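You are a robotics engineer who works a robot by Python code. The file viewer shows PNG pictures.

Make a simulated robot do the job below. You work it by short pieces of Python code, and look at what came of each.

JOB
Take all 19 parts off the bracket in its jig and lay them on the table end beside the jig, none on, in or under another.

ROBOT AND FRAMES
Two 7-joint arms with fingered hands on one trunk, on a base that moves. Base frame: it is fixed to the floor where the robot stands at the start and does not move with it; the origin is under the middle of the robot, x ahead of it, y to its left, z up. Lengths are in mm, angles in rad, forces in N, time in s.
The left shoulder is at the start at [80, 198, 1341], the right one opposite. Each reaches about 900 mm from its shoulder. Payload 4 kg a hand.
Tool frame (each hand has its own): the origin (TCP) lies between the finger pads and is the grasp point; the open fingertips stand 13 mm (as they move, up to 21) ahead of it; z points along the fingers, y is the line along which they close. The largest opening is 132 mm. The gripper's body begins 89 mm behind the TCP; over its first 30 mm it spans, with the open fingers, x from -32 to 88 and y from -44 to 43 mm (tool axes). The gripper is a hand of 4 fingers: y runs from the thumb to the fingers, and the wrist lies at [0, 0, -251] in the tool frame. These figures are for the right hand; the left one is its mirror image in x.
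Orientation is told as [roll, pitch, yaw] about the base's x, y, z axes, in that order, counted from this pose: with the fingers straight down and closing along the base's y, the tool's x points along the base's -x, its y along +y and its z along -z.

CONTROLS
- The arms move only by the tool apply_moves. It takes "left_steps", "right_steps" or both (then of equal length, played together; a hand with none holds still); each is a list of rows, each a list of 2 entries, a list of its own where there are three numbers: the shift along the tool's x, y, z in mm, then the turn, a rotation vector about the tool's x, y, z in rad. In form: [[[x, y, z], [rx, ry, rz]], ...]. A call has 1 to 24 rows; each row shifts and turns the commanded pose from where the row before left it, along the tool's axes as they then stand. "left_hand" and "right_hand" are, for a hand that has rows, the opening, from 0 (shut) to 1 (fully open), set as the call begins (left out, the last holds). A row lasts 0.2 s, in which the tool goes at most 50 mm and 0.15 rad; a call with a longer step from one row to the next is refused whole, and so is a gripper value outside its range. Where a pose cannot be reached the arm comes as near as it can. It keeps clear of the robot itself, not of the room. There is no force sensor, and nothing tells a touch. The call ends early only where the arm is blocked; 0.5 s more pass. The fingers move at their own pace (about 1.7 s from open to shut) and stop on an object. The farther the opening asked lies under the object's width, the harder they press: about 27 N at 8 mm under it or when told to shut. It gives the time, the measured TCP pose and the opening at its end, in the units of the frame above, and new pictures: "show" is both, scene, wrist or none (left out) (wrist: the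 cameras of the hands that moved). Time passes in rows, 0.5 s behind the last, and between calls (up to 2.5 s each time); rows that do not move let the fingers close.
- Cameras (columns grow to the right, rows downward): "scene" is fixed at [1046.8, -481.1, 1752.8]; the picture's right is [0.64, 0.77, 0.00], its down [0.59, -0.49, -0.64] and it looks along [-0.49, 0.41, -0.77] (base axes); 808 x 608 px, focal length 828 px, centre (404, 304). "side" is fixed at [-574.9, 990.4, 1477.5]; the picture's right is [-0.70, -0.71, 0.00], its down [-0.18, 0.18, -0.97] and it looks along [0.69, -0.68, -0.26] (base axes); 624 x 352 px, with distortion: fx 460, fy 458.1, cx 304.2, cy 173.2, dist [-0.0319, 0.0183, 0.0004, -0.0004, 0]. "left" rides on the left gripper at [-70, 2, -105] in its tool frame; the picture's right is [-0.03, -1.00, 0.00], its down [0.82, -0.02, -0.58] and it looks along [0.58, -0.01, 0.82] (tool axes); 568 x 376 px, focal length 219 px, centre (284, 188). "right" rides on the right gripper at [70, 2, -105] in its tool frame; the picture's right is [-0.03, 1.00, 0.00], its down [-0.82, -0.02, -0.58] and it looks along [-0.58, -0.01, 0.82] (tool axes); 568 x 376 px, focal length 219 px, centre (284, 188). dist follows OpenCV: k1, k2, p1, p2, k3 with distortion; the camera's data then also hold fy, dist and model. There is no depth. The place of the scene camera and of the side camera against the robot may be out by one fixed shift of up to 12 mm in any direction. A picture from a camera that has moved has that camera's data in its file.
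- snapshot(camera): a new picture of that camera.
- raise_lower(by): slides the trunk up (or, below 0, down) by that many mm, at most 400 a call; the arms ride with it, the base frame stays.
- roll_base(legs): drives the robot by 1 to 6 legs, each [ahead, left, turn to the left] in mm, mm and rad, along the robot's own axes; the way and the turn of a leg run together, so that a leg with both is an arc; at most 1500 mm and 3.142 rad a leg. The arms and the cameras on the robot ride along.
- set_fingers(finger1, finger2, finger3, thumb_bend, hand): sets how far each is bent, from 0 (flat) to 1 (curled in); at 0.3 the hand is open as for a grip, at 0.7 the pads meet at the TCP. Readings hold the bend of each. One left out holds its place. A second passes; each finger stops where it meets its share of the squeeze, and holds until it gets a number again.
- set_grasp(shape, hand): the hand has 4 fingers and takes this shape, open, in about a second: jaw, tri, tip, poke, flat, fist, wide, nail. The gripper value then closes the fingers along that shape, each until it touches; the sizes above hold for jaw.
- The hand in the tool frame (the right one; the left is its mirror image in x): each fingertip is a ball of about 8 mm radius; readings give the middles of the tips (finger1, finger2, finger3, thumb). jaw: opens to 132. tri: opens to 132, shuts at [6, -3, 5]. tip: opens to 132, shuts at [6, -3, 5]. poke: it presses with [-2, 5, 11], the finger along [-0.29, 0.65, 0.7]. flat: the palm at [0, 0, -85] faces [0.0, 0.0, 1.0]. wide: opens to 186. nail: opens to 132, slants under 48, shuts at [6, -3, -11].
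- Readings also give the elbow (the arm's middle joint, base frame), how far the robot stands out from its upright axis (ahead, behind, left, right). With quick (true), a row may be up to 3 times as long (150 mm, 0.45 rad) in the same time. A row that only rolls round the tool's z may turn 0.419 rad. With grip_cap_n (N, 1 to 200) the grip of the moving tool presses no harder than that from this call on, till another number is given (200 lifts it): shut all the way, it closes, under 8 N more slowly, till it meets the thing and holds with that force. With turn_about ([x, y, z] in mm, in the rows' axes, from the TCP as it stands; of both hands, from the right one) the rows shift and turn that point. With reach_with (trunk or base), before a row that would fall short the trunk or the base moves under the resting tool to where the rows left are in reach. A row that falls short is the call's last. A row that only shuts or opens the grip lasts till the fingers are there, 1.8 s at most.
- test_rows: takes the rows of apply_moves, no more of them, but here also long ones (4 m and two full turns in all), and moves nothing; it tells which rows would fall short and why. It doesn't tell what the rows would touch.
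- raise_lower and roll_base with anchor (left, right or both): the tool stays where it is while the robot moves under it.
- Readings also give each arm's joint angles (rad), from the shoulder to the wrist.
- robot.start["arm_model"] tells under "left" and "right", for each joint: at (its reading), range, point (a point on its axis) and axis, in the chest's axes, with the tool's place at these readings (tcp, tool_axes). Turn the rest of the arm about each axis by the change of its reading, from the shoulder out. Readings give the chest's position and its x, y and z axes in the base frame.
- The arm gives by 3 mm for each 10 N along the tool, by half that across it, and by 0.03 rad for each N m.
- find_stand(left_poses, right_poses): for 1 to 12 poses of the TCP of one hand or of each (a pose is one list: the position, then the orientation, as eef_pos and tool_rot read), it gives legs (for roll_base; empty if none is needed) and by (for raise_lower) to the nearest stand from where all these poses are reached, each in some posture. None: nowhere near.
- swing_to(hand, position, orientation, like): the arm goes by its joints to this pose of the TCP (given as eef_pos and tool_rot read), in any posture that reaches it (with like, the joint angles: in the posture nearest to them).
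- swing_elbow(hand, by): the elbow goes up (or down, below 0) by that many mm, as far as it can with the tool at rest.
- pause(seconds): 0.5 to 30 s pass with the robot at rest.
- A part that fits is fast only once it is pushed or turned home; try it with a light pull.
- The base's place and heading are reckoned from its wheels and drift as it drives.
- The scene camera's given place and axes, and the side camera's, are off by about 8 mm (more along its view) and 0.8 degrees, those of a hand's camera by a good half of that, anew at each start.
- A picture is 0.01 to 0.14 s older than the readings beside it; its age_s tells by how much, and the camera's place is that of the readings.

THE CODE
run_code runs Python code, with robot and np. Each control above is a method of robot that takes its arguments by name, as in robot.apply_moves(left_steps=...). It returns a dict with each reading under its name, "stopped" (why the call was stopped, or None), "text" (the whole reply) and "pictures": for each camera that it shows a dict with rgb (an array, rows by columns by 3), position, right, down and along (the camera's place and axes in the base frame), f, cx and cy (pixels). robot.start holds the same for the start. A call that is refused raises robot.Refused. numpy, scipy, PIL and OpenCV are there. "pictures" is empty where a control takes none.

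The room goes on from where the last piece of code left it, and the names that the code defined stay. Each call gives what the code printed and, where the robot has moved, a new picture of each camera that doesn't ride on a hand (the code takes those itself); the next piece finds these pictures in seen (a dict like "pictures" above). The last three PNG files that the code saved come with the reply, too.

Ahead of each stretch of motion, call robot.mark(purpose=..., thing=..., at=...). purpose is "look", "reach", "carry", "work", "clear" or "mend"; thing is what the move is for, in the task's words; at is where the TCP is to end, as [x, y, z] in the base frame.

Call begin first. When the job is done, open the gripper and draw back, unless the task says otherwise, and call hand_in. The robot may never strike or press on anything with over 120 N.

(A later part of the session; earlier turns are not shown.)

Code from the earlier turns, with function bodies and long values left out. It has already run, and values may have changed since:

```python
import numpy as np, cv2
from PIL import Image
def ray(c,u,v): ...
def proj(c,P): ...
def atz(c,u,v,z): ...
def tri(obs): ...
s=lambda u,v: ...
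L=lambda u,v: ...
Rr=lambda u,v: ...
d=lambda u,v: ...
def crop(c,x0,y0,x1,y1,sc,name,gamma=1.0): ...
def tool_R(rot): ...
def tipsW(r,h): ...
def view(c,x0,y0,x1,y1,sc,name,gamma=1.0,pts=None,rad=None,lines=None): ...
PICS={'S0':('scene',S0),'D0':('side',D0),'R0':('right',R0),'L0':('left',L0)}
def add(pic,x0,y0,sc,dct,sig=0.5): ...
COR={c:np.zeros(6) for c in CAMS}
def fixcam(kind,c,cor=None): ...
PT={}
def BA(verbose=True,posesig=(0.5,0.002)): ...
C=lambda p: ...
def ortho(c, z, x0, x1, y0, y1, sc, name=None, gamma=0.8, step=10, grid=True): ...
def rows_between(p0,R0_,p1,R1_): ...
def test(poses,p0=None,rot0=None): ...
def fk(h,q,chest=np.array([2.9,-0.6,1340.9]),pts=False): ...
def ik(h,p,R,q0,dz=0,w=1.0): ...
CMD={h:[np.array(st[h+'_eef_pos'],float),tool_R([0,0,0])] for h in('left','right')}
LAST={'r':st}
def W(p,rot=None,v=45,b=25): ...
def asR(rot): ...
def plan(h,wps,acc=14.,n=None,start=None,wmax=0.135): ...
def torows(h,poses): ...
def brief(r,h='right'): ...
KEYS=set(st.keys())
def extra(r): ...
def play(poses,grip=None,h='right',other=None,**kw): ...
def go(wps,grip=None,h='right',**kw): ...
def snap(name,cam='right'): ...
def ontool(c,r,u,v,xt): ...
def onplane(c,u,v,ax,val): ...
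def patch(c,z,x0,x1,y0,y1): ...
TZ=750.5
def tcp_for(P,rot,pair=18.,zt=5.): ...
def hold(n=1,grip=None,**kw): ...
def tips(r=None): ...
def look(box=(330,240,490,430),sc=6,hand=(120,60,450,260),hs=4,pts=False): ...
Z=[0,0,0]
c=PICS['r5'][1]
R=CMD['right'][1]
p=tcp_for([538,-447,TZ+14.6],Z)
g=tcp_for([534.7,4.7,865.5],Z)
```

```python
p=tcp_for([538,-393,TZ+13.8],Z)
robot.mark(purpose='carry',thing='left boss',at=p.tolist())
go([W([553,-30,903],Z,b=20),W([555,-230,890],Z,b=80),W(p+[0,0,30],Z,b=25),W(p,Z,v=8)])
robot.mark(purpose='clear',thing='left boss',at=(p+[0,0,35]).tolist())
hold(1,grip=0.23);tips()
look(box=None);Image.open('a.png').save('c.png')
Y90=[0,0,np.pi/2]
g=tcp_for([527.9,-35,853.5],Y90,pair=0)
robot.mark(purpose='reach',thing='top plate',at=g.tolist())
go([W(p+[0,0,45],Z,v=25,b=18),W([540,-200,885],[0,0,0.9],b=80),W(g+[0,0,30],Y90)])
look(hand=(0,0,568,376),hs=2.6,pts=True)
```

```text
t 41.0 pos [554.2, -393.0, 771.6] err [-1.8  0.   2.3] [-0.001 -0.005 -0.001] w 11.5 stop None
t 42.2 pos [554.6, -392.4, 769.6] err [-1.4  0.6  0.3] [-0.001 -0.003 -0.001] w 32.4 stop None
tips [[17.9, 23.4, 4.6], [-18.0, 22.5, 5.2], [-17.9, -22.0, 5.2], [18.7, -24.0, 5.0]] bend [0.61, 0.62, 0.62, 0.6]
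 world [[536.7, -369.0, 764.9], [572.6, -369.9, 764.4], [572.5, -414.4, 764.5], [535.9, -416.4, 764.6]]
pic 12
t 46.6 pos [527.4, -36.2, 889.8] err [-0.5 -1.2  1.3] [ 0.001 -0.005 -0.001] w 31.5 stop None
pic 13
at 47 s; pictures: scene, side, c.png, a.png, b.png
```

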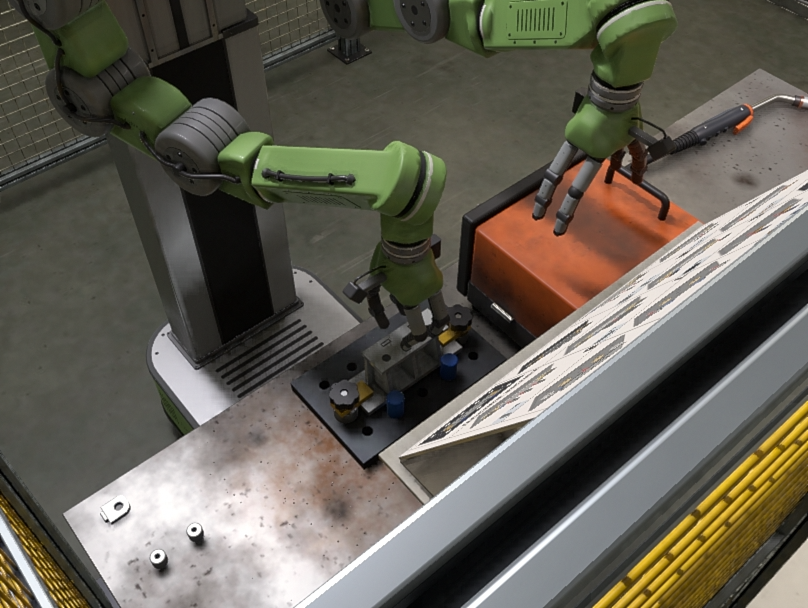

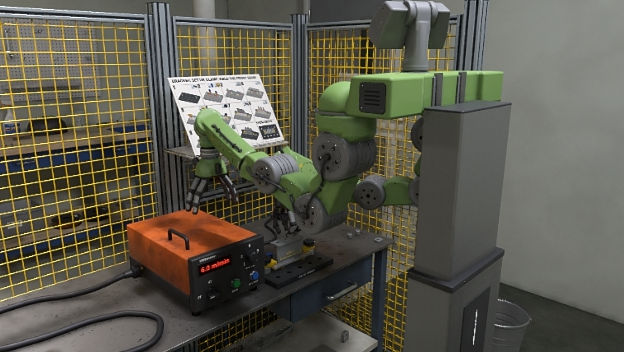

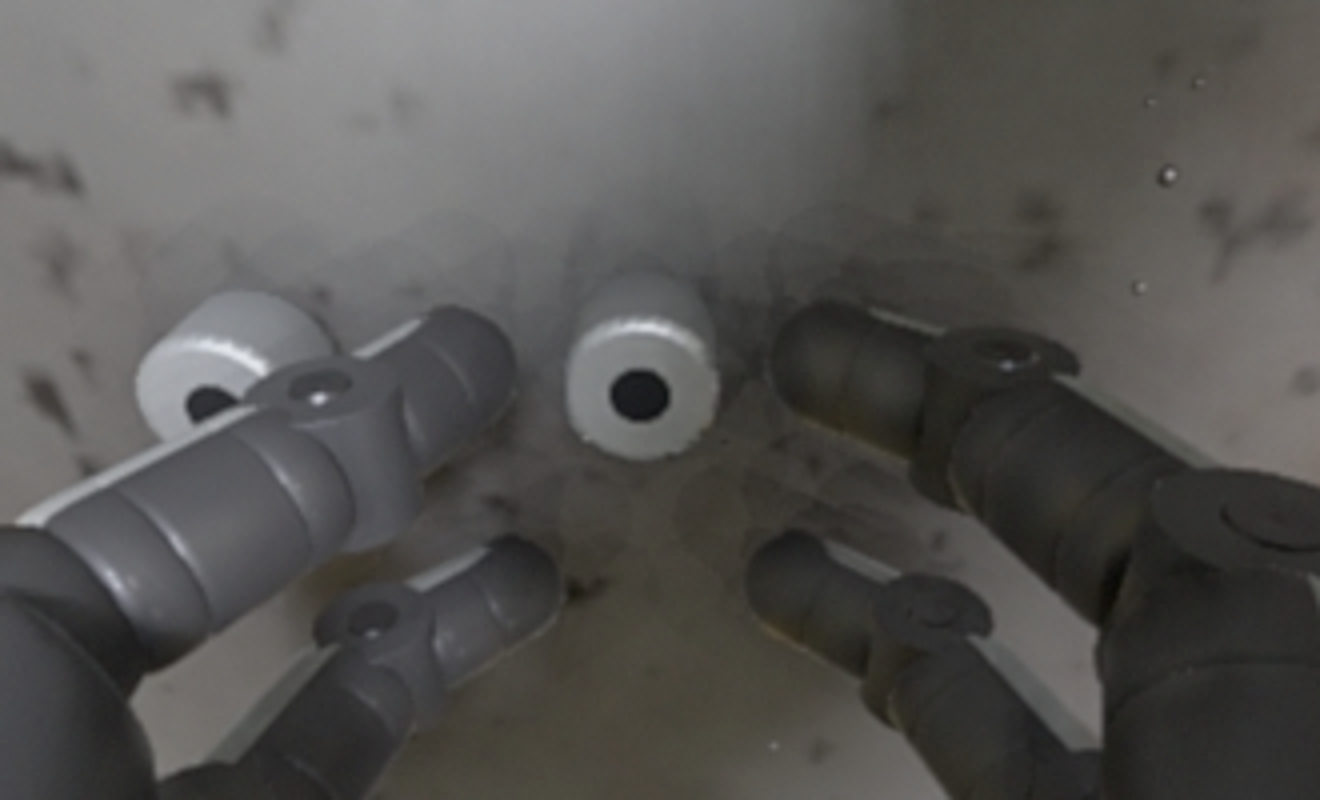

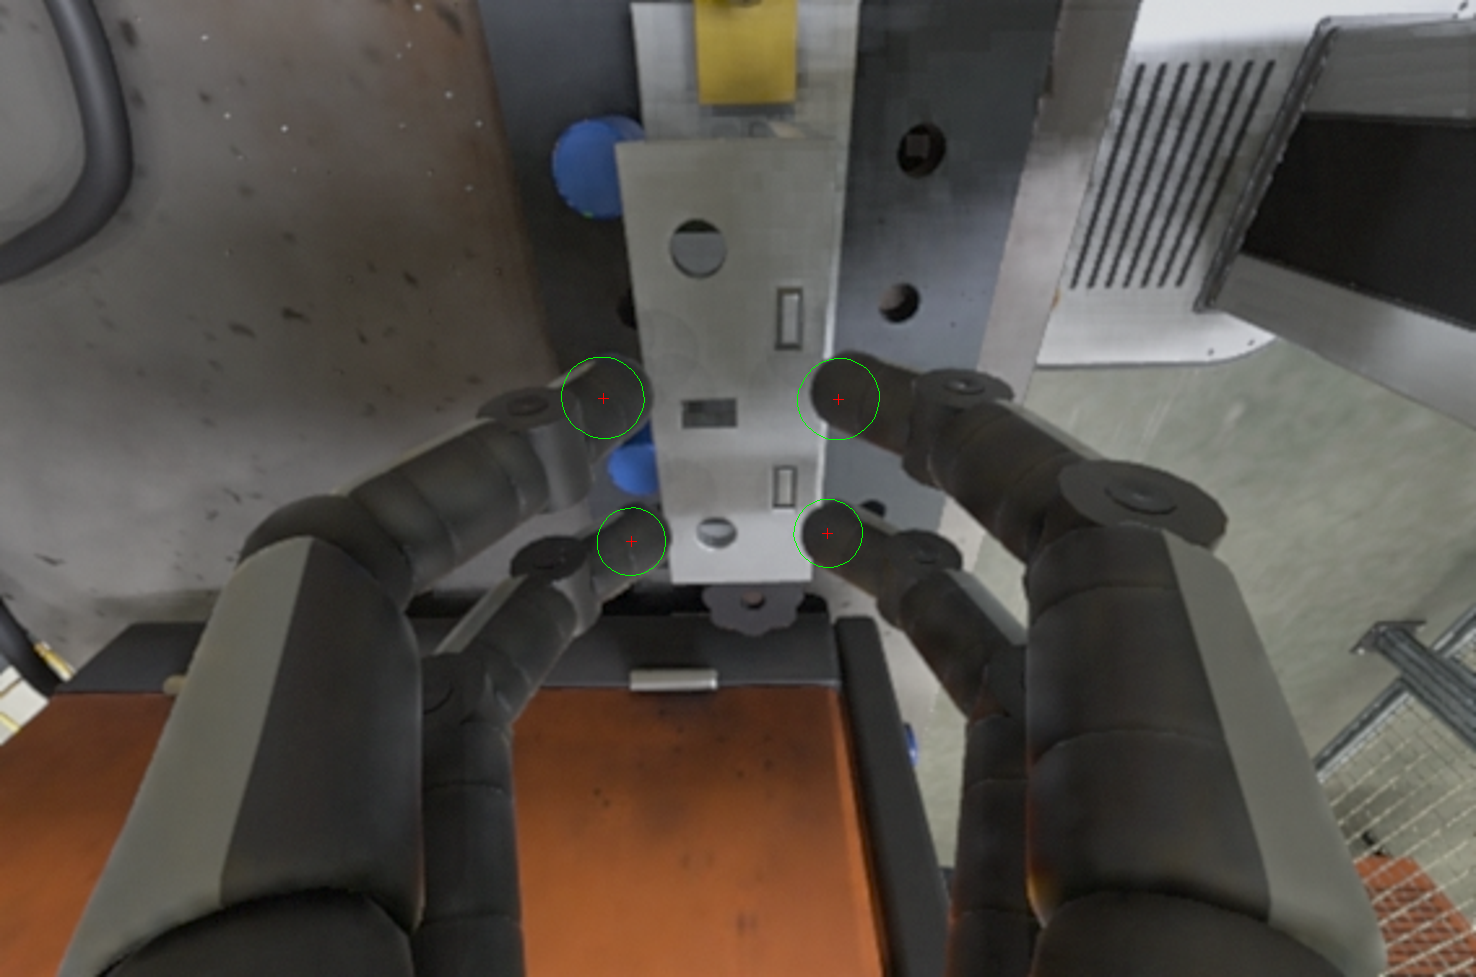

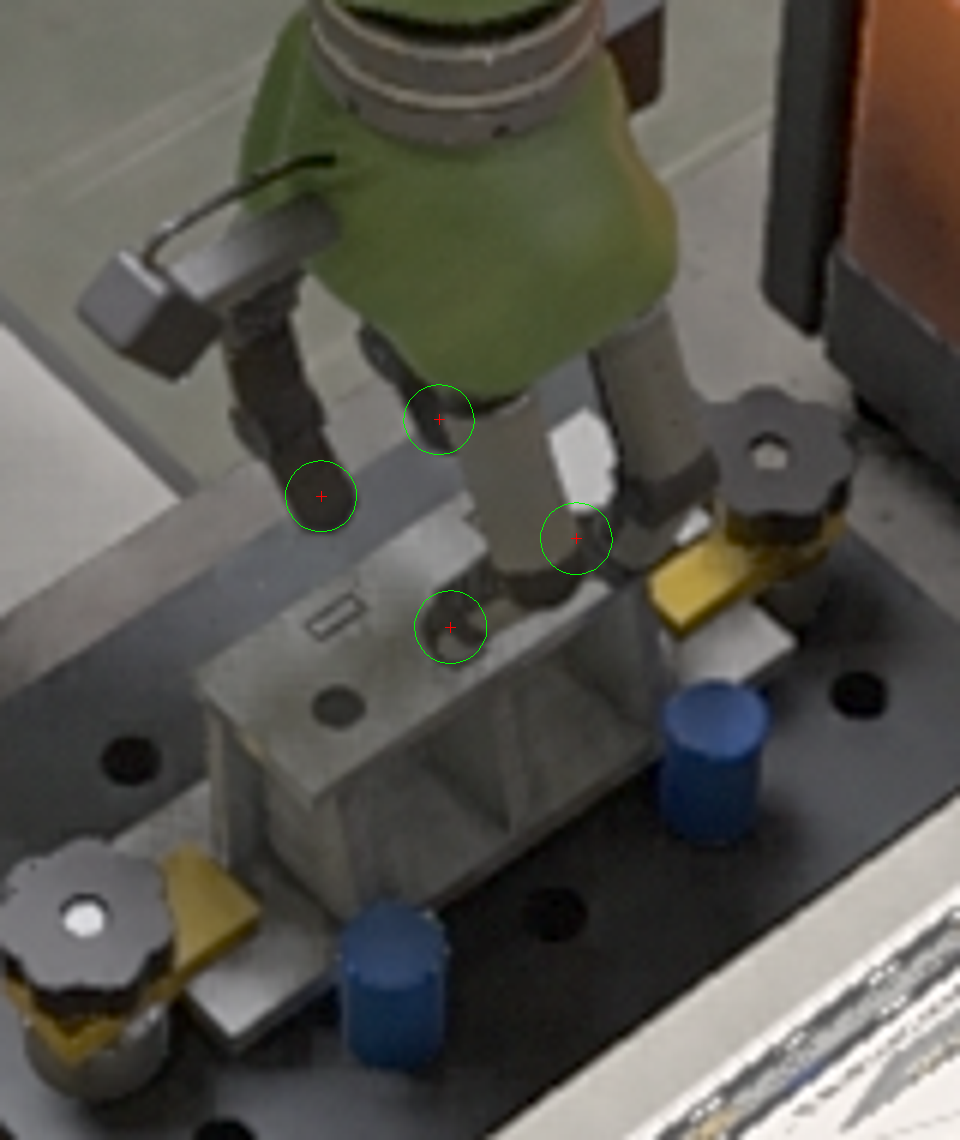

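```python
add('r13',0,0,2.6,{'n2':(921,149),'n3':(899,302),'tab1':(790,318),'tab2':(785,487),'tf-':(615,143),'tn-':(836,139),'tf+':(672,583),'tn+':(811,579),'knob2':(753,601)},0.6)
add('r5',120,60,4,{'boss1':(647,295),'boss2':(1184,283),'knob1':(310,144),'tab1':(750,125),'tab2':(1069,117),'tn-':(507,59),'tf-':(536,346),'f1':(430,268)},0.6)
add('r11',120,60,4,{'knob2':(996,144),'tab1':(211,158),'tab2':(532,147),'tn+':(775,72),'tf-':(70,376),'f5':(878,272)},0.6)
BA(False,(0.7,0.002))
for n in('tn-','tn+','tf-','tf+','tab1','tab2','knob1','knob2','pin1','pin2','bn-','bn+','bf-','bf+','n1','n5'):print(n,PT[n].round(1))
print(COR['right'].round(4))
cx=np.mean([PT[n][0] for n in('tn-','tn+','tf-','tf+')]);print(cx)
g=tcp_for([cx,-35,853],Y90,pair=0)
go([W(g+[0,0,14],Y90,v=8,b=0),W(g,Y90,v=7)],grip=0.44);tips()
look(pts=True)
```

```text
tn- [505.3 -95.1 855.7]
tn+ [505.   24.2 855.9]
tf- [549.7 -95.5 855.8]
tf+ [549.7  25.4 855.8]
tab1 [514.2 -59.4 856. ]
tab2 [514.2 -11.2 855.9]
knob1 [ 523.  -140.5  821.1]
knob2 [523.2  70.1 821.1]
pin1 [566.8 -85.9 806.6]
pin2 [566.8  14.1 806.5]
bn- [ 493.4 -123.2  789.8]
bn+ [493.1  51.9 789.9]
bf- [ 553.9 -123.5  789.9]
bf+ [553.8  53.  789.9]
n1 [ 465.8 -135.3  770.1]
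n5 [465.9  64.8 770.1]
[ 2.7376e+00 -1.9137e+00  6.9716e+00  5.0000e-04  9.0000e-04 -1.5000e-03]
527.392374675324
t 48.1 pos [526.5, -34.1, 859.7] err [-0.9  0.9  1.7] [ 0.001 -0.003 -0.001] w 58.3 stop None
tips [[18.7, 37.8, 5.8], [-17.6, 37.7, 4.9], [-17.3, -36.9, 5.6], [19.5, -37.1, 5.5]] bend [0.53, 0.53, 0.53, 0.52]
 world [[488.7, -52.8, 853.8], [488.8, -16.5, 854.7], [563.4, -16.8, 854.2], [563.6, -53.6, 854.3]]
pic 14
at 48 s; pictures: scene, side, a.png, b.png
```

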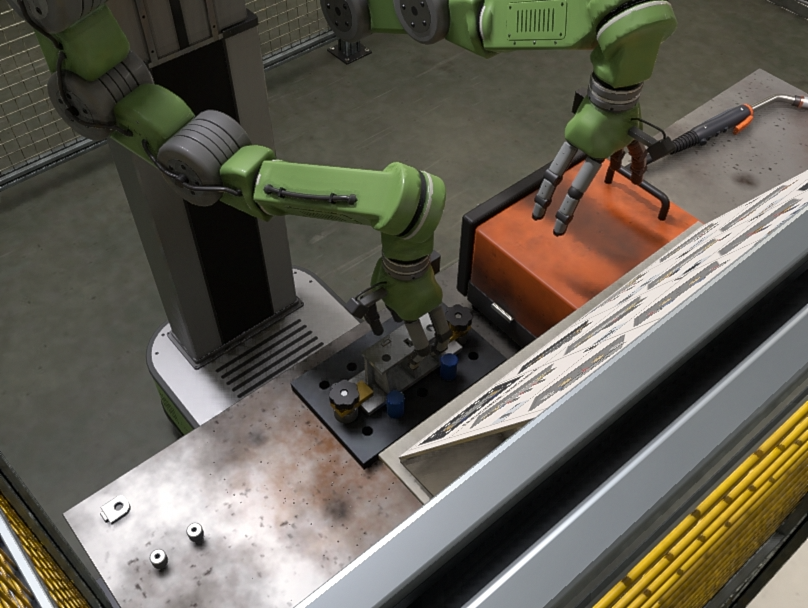

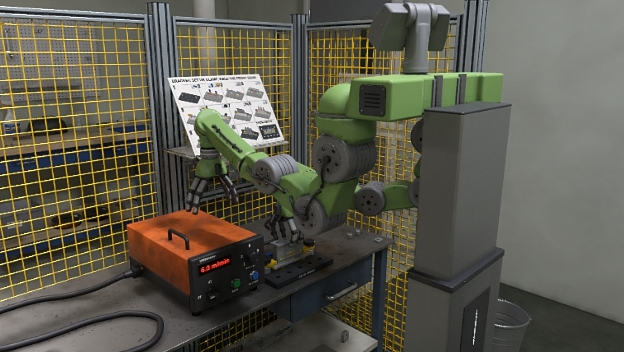

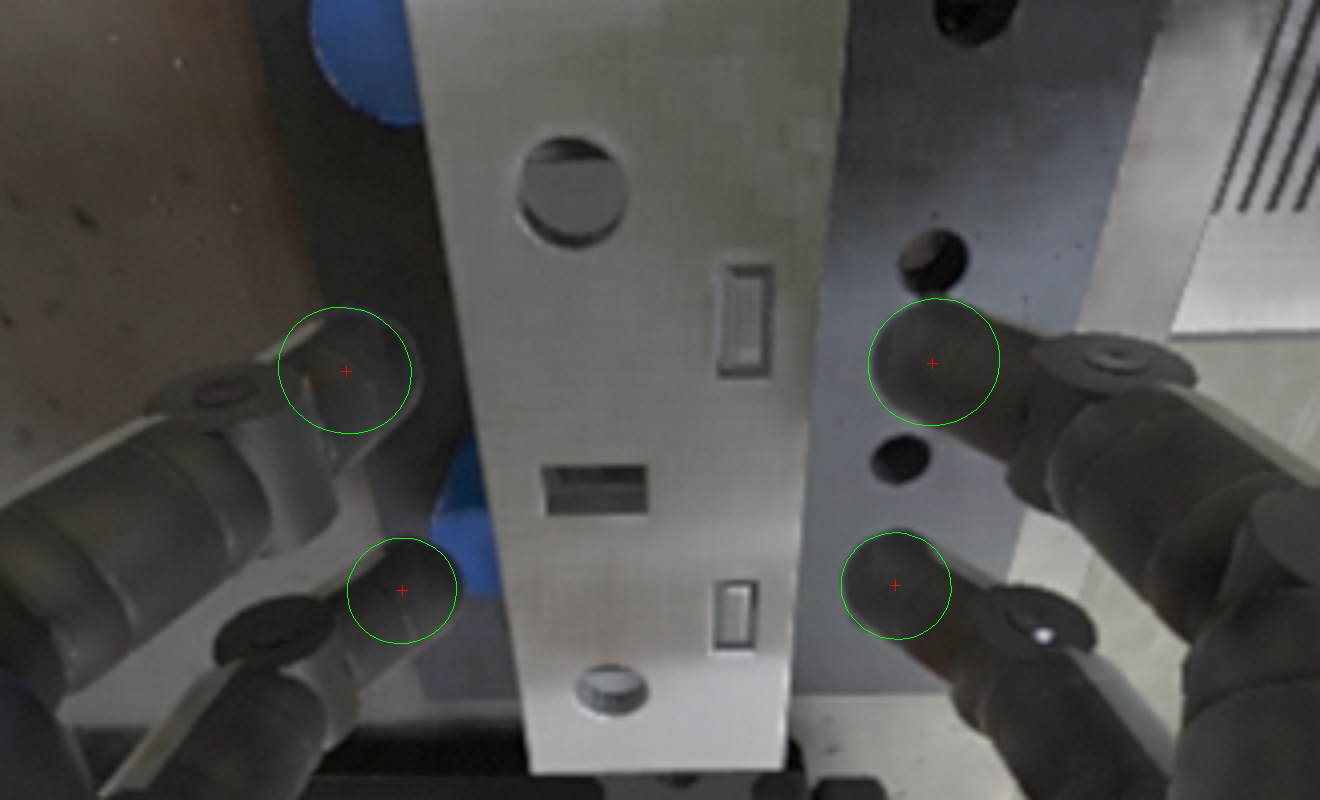

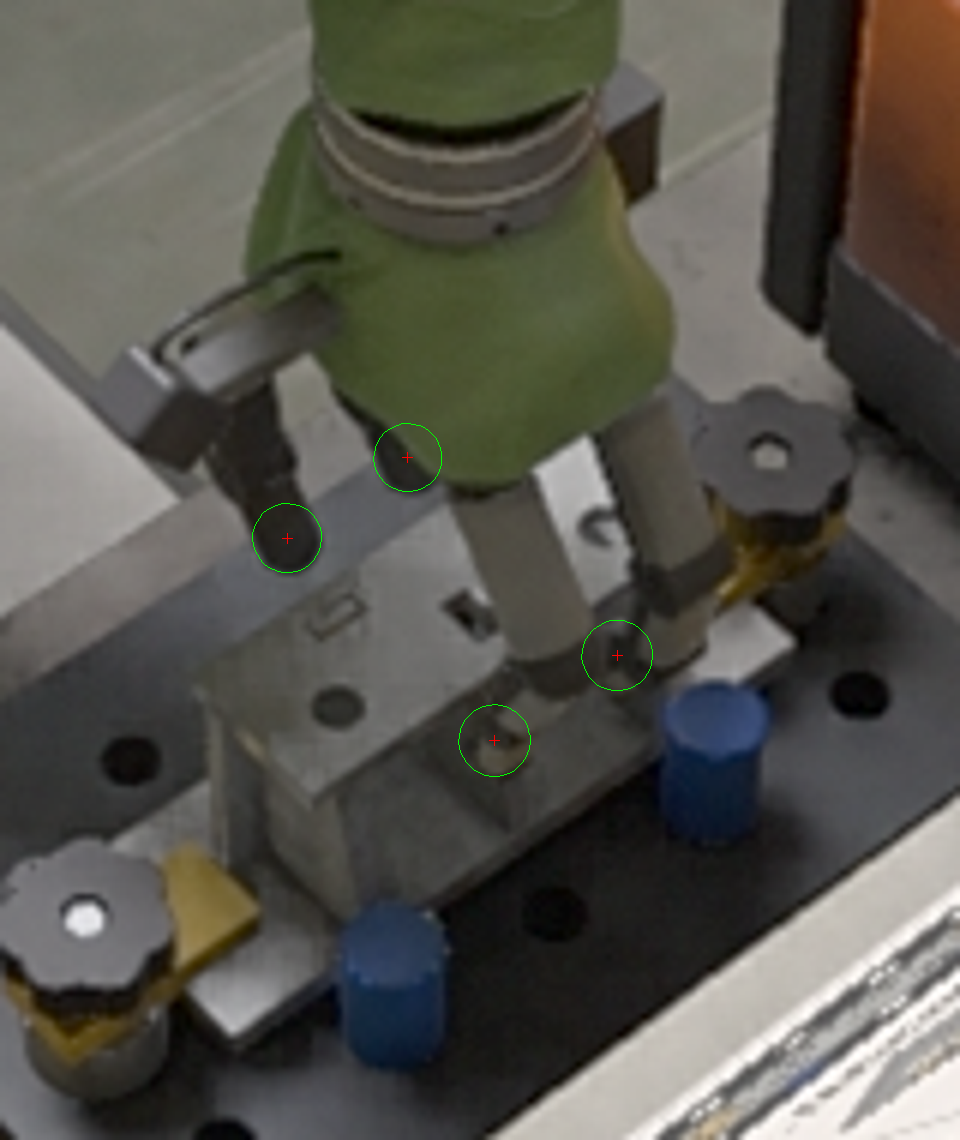

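```python
hold(2,grip=0);tips()
robot.mark(purpose='work',thing='top plate: lift it off the web',at=(g+[0,0,18]).tolist())
r=go([W(g+[0,0,10],v=4,b=0),W(g+[0,0,18],v=8)]);tips()
look()
view(snap('tmp','side'),255,195,330,280,12,'c.png',0.7)
```

```text
t 50.2 pos [525.6, -35.7, 859.3] err [-1.8 -0.7  1.3] [-0.    -0.001 -0.001] w 39.4 stop None
tips [[18.1, 26.5, 5.0], [-17.7, 26.3, 5.3], [-17.3, -25.9, 6.0], [19.7, -26.6, 4.3]] bend [0.59, 0.59, 0.59, 0.58]
 world [[499.1, -53.8, 854.3], [499.3, -18.0, 854.0], [551.5, -18.4, 853.3], [552.2, -55.4, 855.0]]
t 51.3 pos [527.3, -35.8, 878.0] err [-0.1 -0.8  2. ] [-0.    -0.003 -0.001] w 39.4 stop None
tips [[18.1, 26.5, 5.0], [-17.7, 26.3, 5.3], [-17.3, -25.9, 6.0], [19.7, -26.6, 4.3]] bend [0.59, 0.59, 0.59, 0.58]
 world [[500.8, -53.9, 872.9], [501.0, -18.1, 872.6], [553.2, -18.5, 872.1], [553.9, -55.5, 873.8]]
pic 15
at 51 s; pictures: scene, side, a.png, b.png, c.png
```

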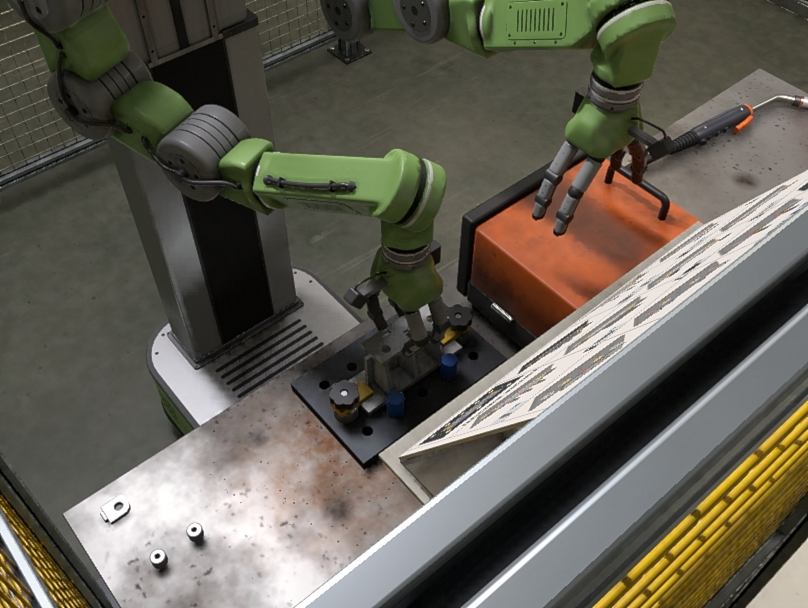

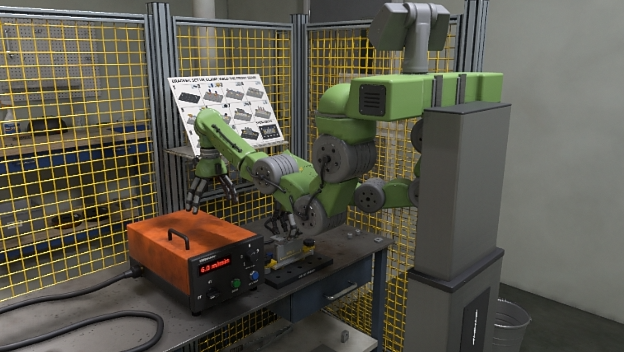

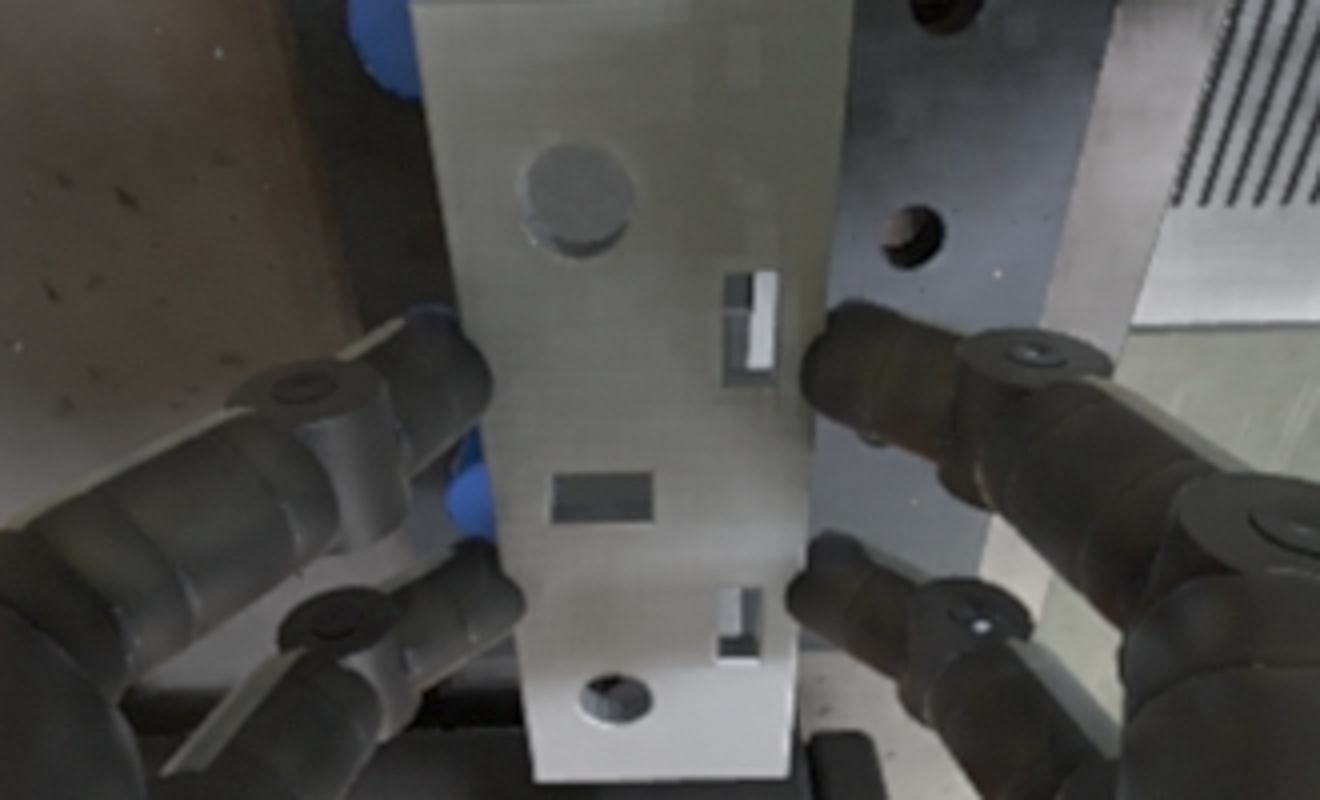

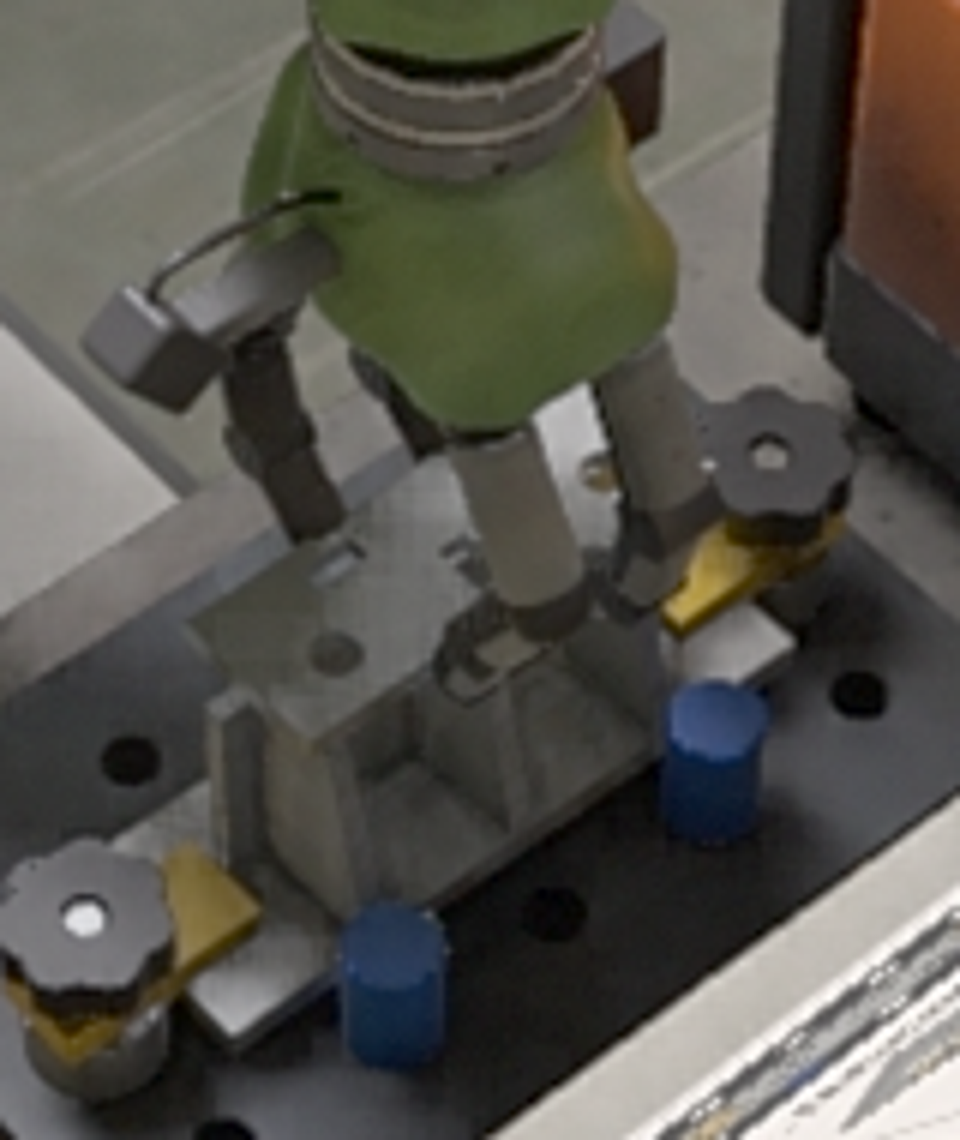

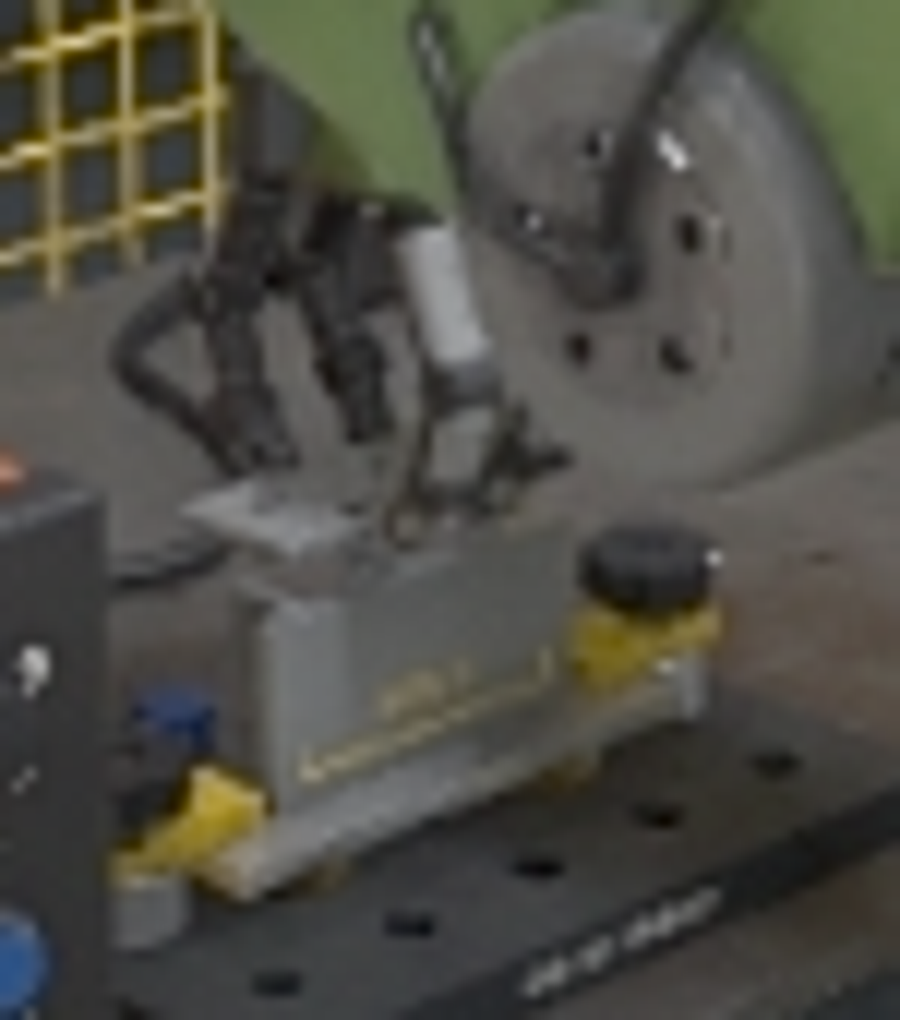

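```python
p=np.array([621,-447,TZ+12.0])
wp=[W([532,-65,892],[0,0,1.45],b=20),W([590,-270,868],[0,0,0.5],b=80),W(p+[0,0,34],Z,b=22),W(p,Z,v=8)]
def ok(wps,h='right'):
    ps=plan(h,wps);st_=max(1,int(np.ceil(len(ps)/24)));ps=ps[::-1][::st_][::-1]
    t=robot.test_rows(right_steps=torows(h,ps))['text'].split('\n')[0];print(t);return 'every row' in t
if ok(wp):
    robot.mark(purpose='carry',thing='top plate',at=p.tolist())
    go(wp);tips()
    look(box=None);Image.open('a.png').save('c.png')
    robot.mark(purpose='clear',thing='top plate',at=(p+[0,0,35]).tolist())
    hold(1,grip=0.42);tips()
    look(box=(340,300,470,430),sc=10)
    view(snap('Lg','left'),290,80,450,200,9,'c.png',0.7)
```

```text
every row is in reach
t 55.7 pos [621.9, -449.5, 764.5] err [ 0.9 -2.5  2. ] [-0.002  0.001  0.002] w 39.6 stop None
tips [[18.1, 26.5, 5.0], [-17.7, 26.3, 5.3], [-17.3, -25.9, 6.0], [19.1, -25.9, 4.0]] bend [0.59, 0.59, 0.59, 0.58]
 world [[603.7, -423.0, 759.5], [639.5, -423.2, 759.1], [639.2, -475.4, 758.5], [602.8, -475.4, 760.6]]
pic 16
t 57.9 pos [621.7, -447.4, 764.8] err [ 0.7 -0.4  2.3] [-0.002 -0.001  0.002] w 54.9 stop None
tips [[18.1, 36.2, 4.4], [-18.7, 35.2, 4.4], [-18.2, -35.0, 5.3], [19.6, -34.9, 4.9]] bend [0.53, 0.53, 0.54, 0.53]
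 world [[603.5, -411.2, 760.3], [640.3, -412.2, 760.3], [640.0, -482.4, 759.6], [602.2, -482.3, 760.0]]
pic 17
at 58 s; pictures: scene, side, a.png, b.png, c.png
```

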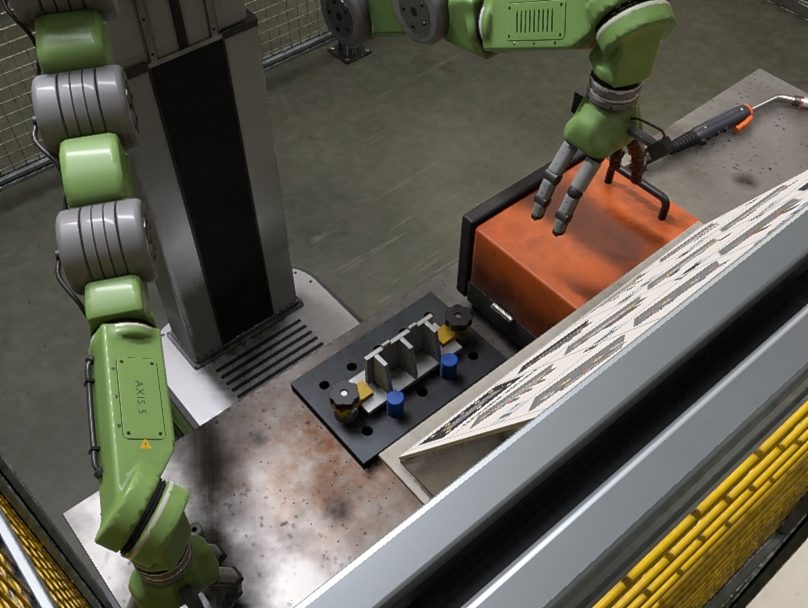

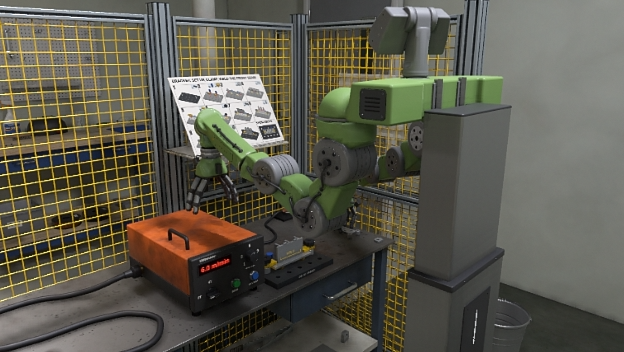

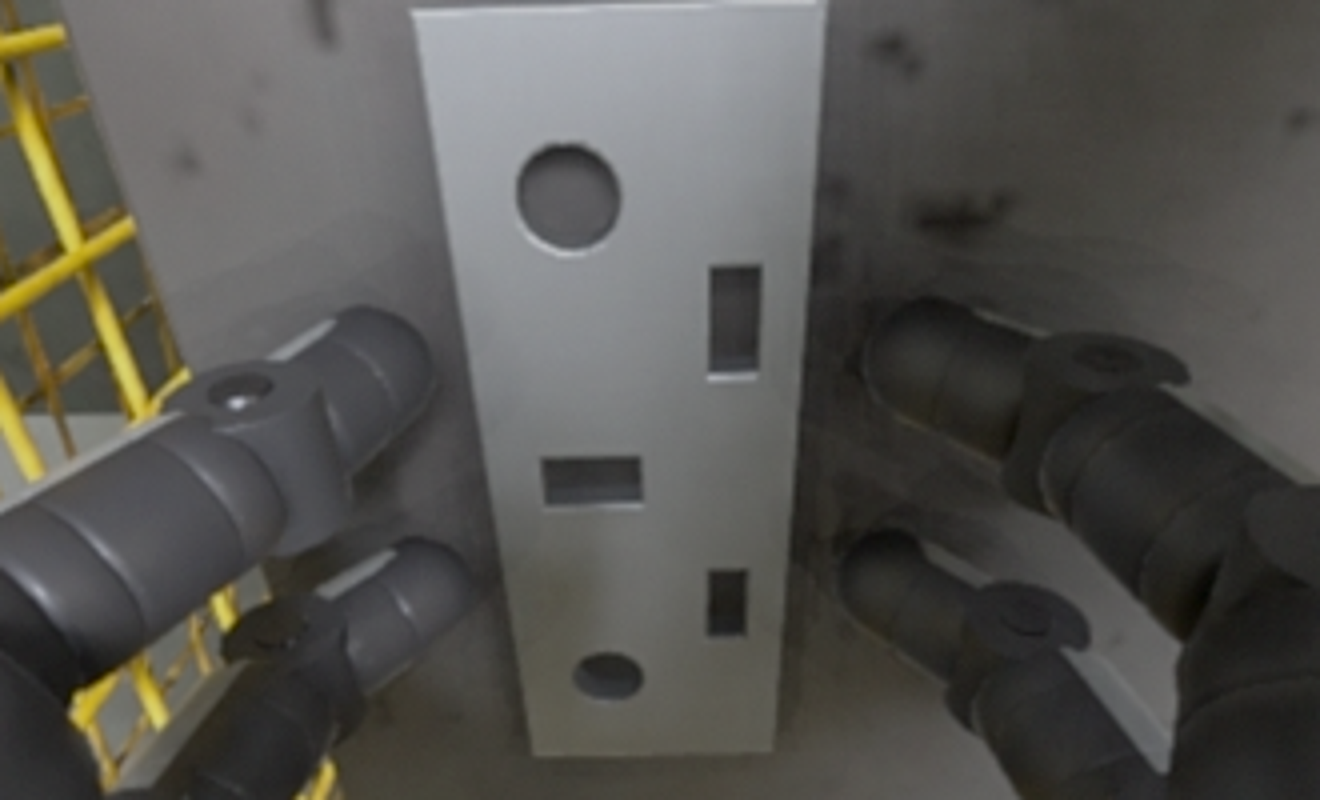

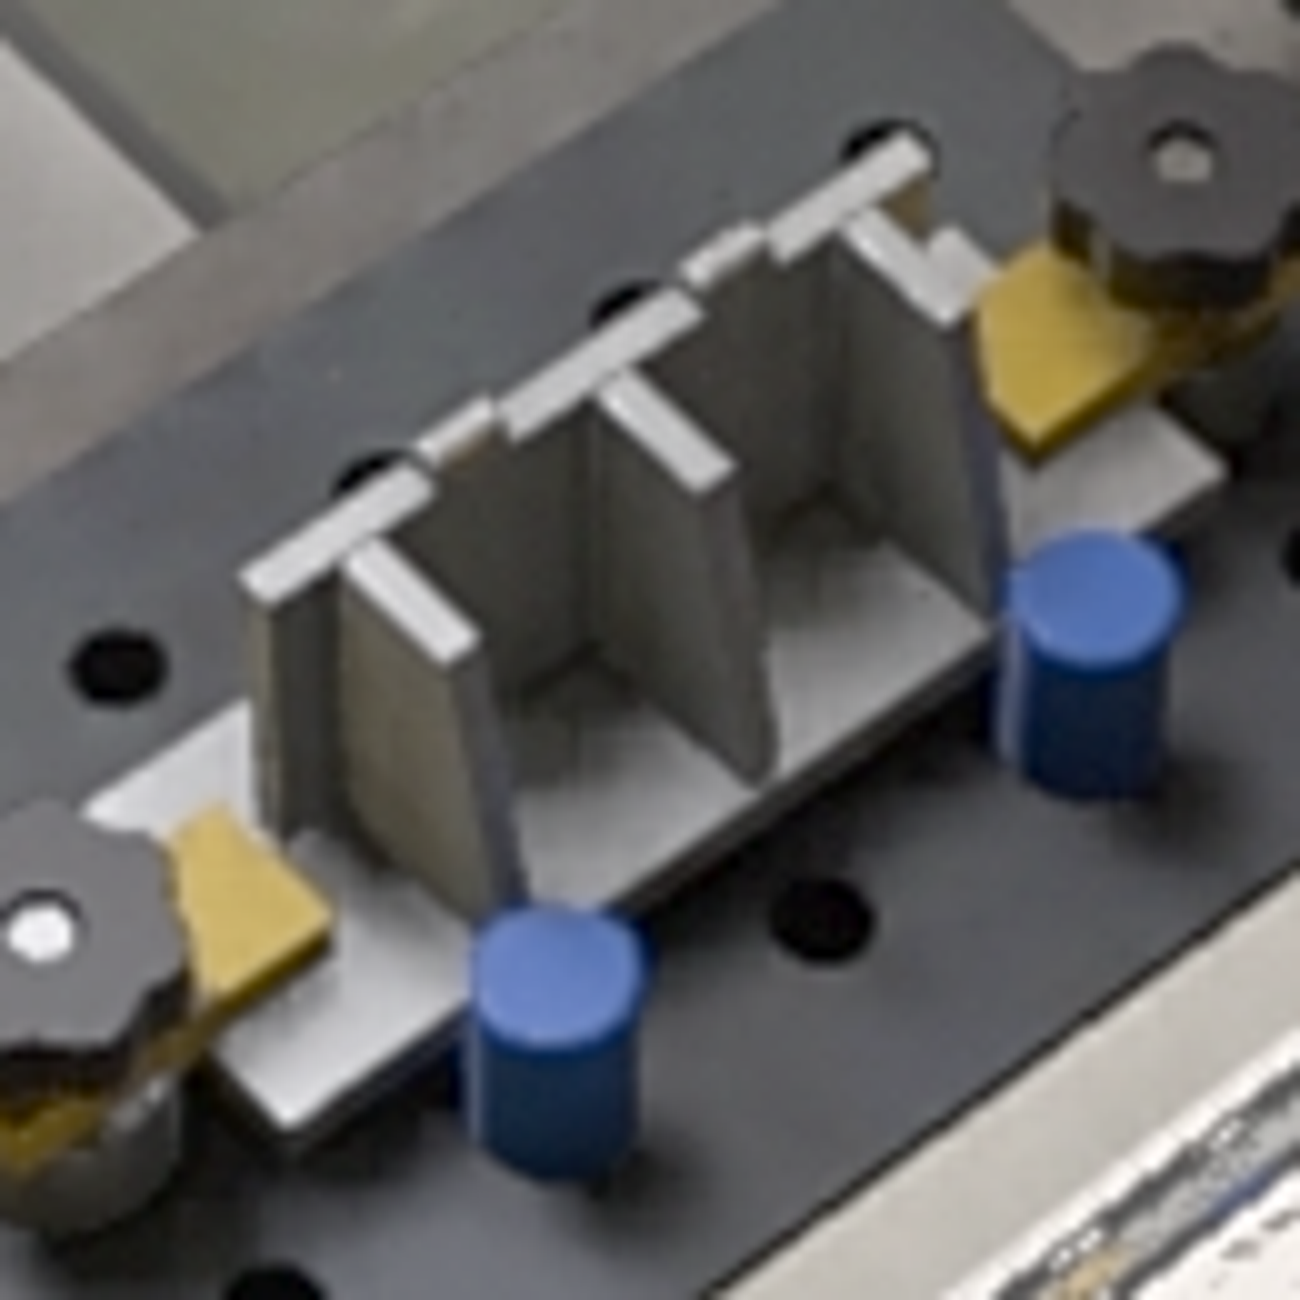

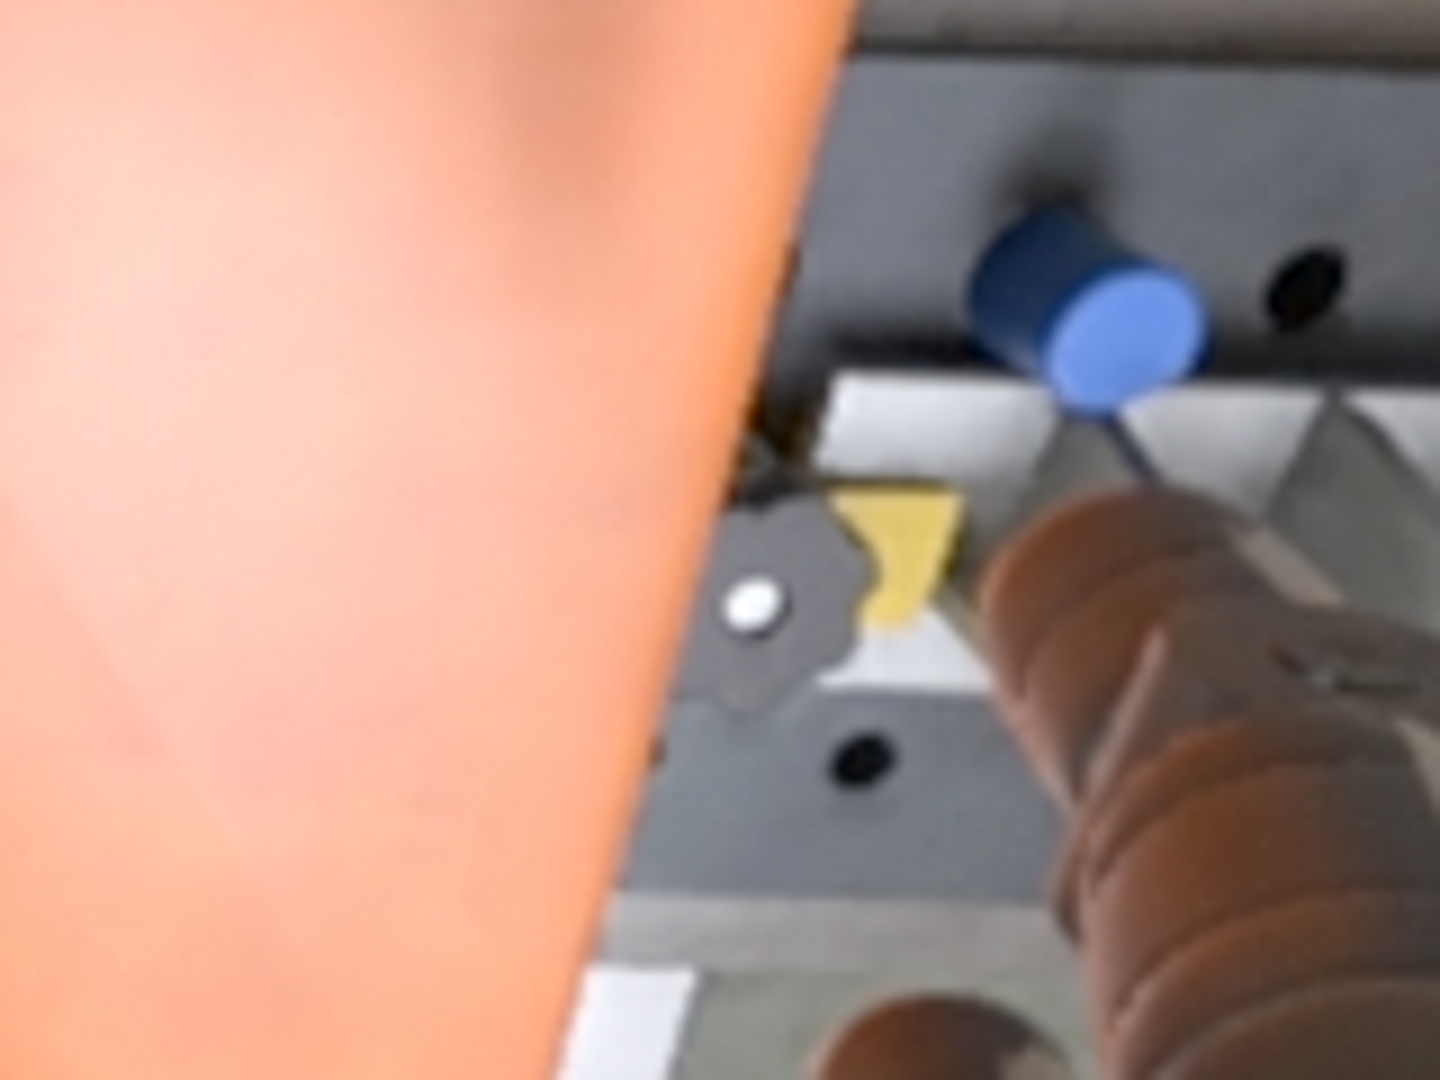

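```python
cs=LAST['cs']
for n,(X,Y) in {'web n-':(240,575),'web f-':(268,603),'web n+':(905,130),'web f+':(932,160),'g1 a':(343,558),'g1 b':(372,538),'g1 c':(452,661),'g1 d':(480,640),'g2 a':(597,390),'g2 b':(625,368),'g2 c':(706,489),'g2 d':(735,467),'g3 a':(837,228),'g3 c':(945,326)}.items(): print(n,atz(cs,340+X/10,300+Y/10,850).round(1))
print('g2 foot',atz(cs,340+757/10,300+787/10,790).round(1),atz(cs,340+590/10,300+655/10,790).round(1),'g3 foot',atz(cs,340+990/10,300+628/10,790).round(1))
ortho(cs,850,495,565,-105,35,9,'a.png',0.7)
```

```text
web n- [511.6 -95.6 850. ]
web f- [517.7 -95.6 850. ]
web n+ [510.9  25.2 850. ]
web f+ [517.5  24.5 850. ]
g1 a [518.3 -83.1 850. ]
g1 b [518.2 -77.9 850. ]
g1 c [541.1 -82.6 850. ]
g1 d [540.9 -77.5 850. ]
g2 a [518.5 -38.1 850. ]
g2 b [518.  -32.7 850. ]
g2 c [541.1 -37.6 850. ]
g2 d [540.8 -32.1 850. ]
g3 a [518.1   6.1 850. ]
g3 c [541.    6.2 850. ]
g2 foot [552.2 -36.7 790. ] [519.4 -40.1 790. ] g3 foot [552.7   7.1 790. ]
at 58 s; pictures: a.png
```

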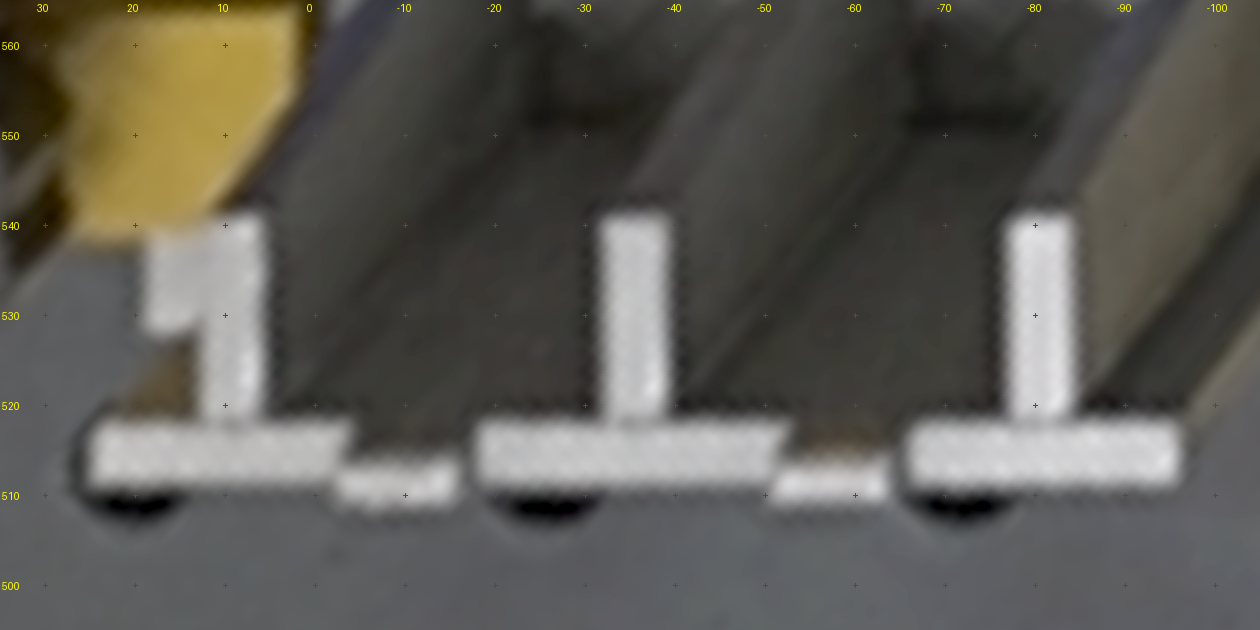

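```python
g=tcp_for([532.5,-80.2,840],Z)
robot.mark(purpose='reach',thing='first gusset',at=g.tolist())
go([W(p+[0,0,35],Z,v=25,b=18),W([575,-220,878],Z,b=90),W(g+[0,0,34],Z)])
look(box=None,pts=True)
def tableview(name='b.png',z=756): 
    return ortho(LAST['cs'],z,390,720,-520,-150,3,name,1.3,step=20)
tableview()
```

```text
t 61.7 pos [549.8, -81.4, 880.0] err [-0.7 -1.2  1. ] [-0.     0.001  0.002] w 55.0 stop None
pic 18
at 62 s; pictures: scene, side, a.png, b.png
```

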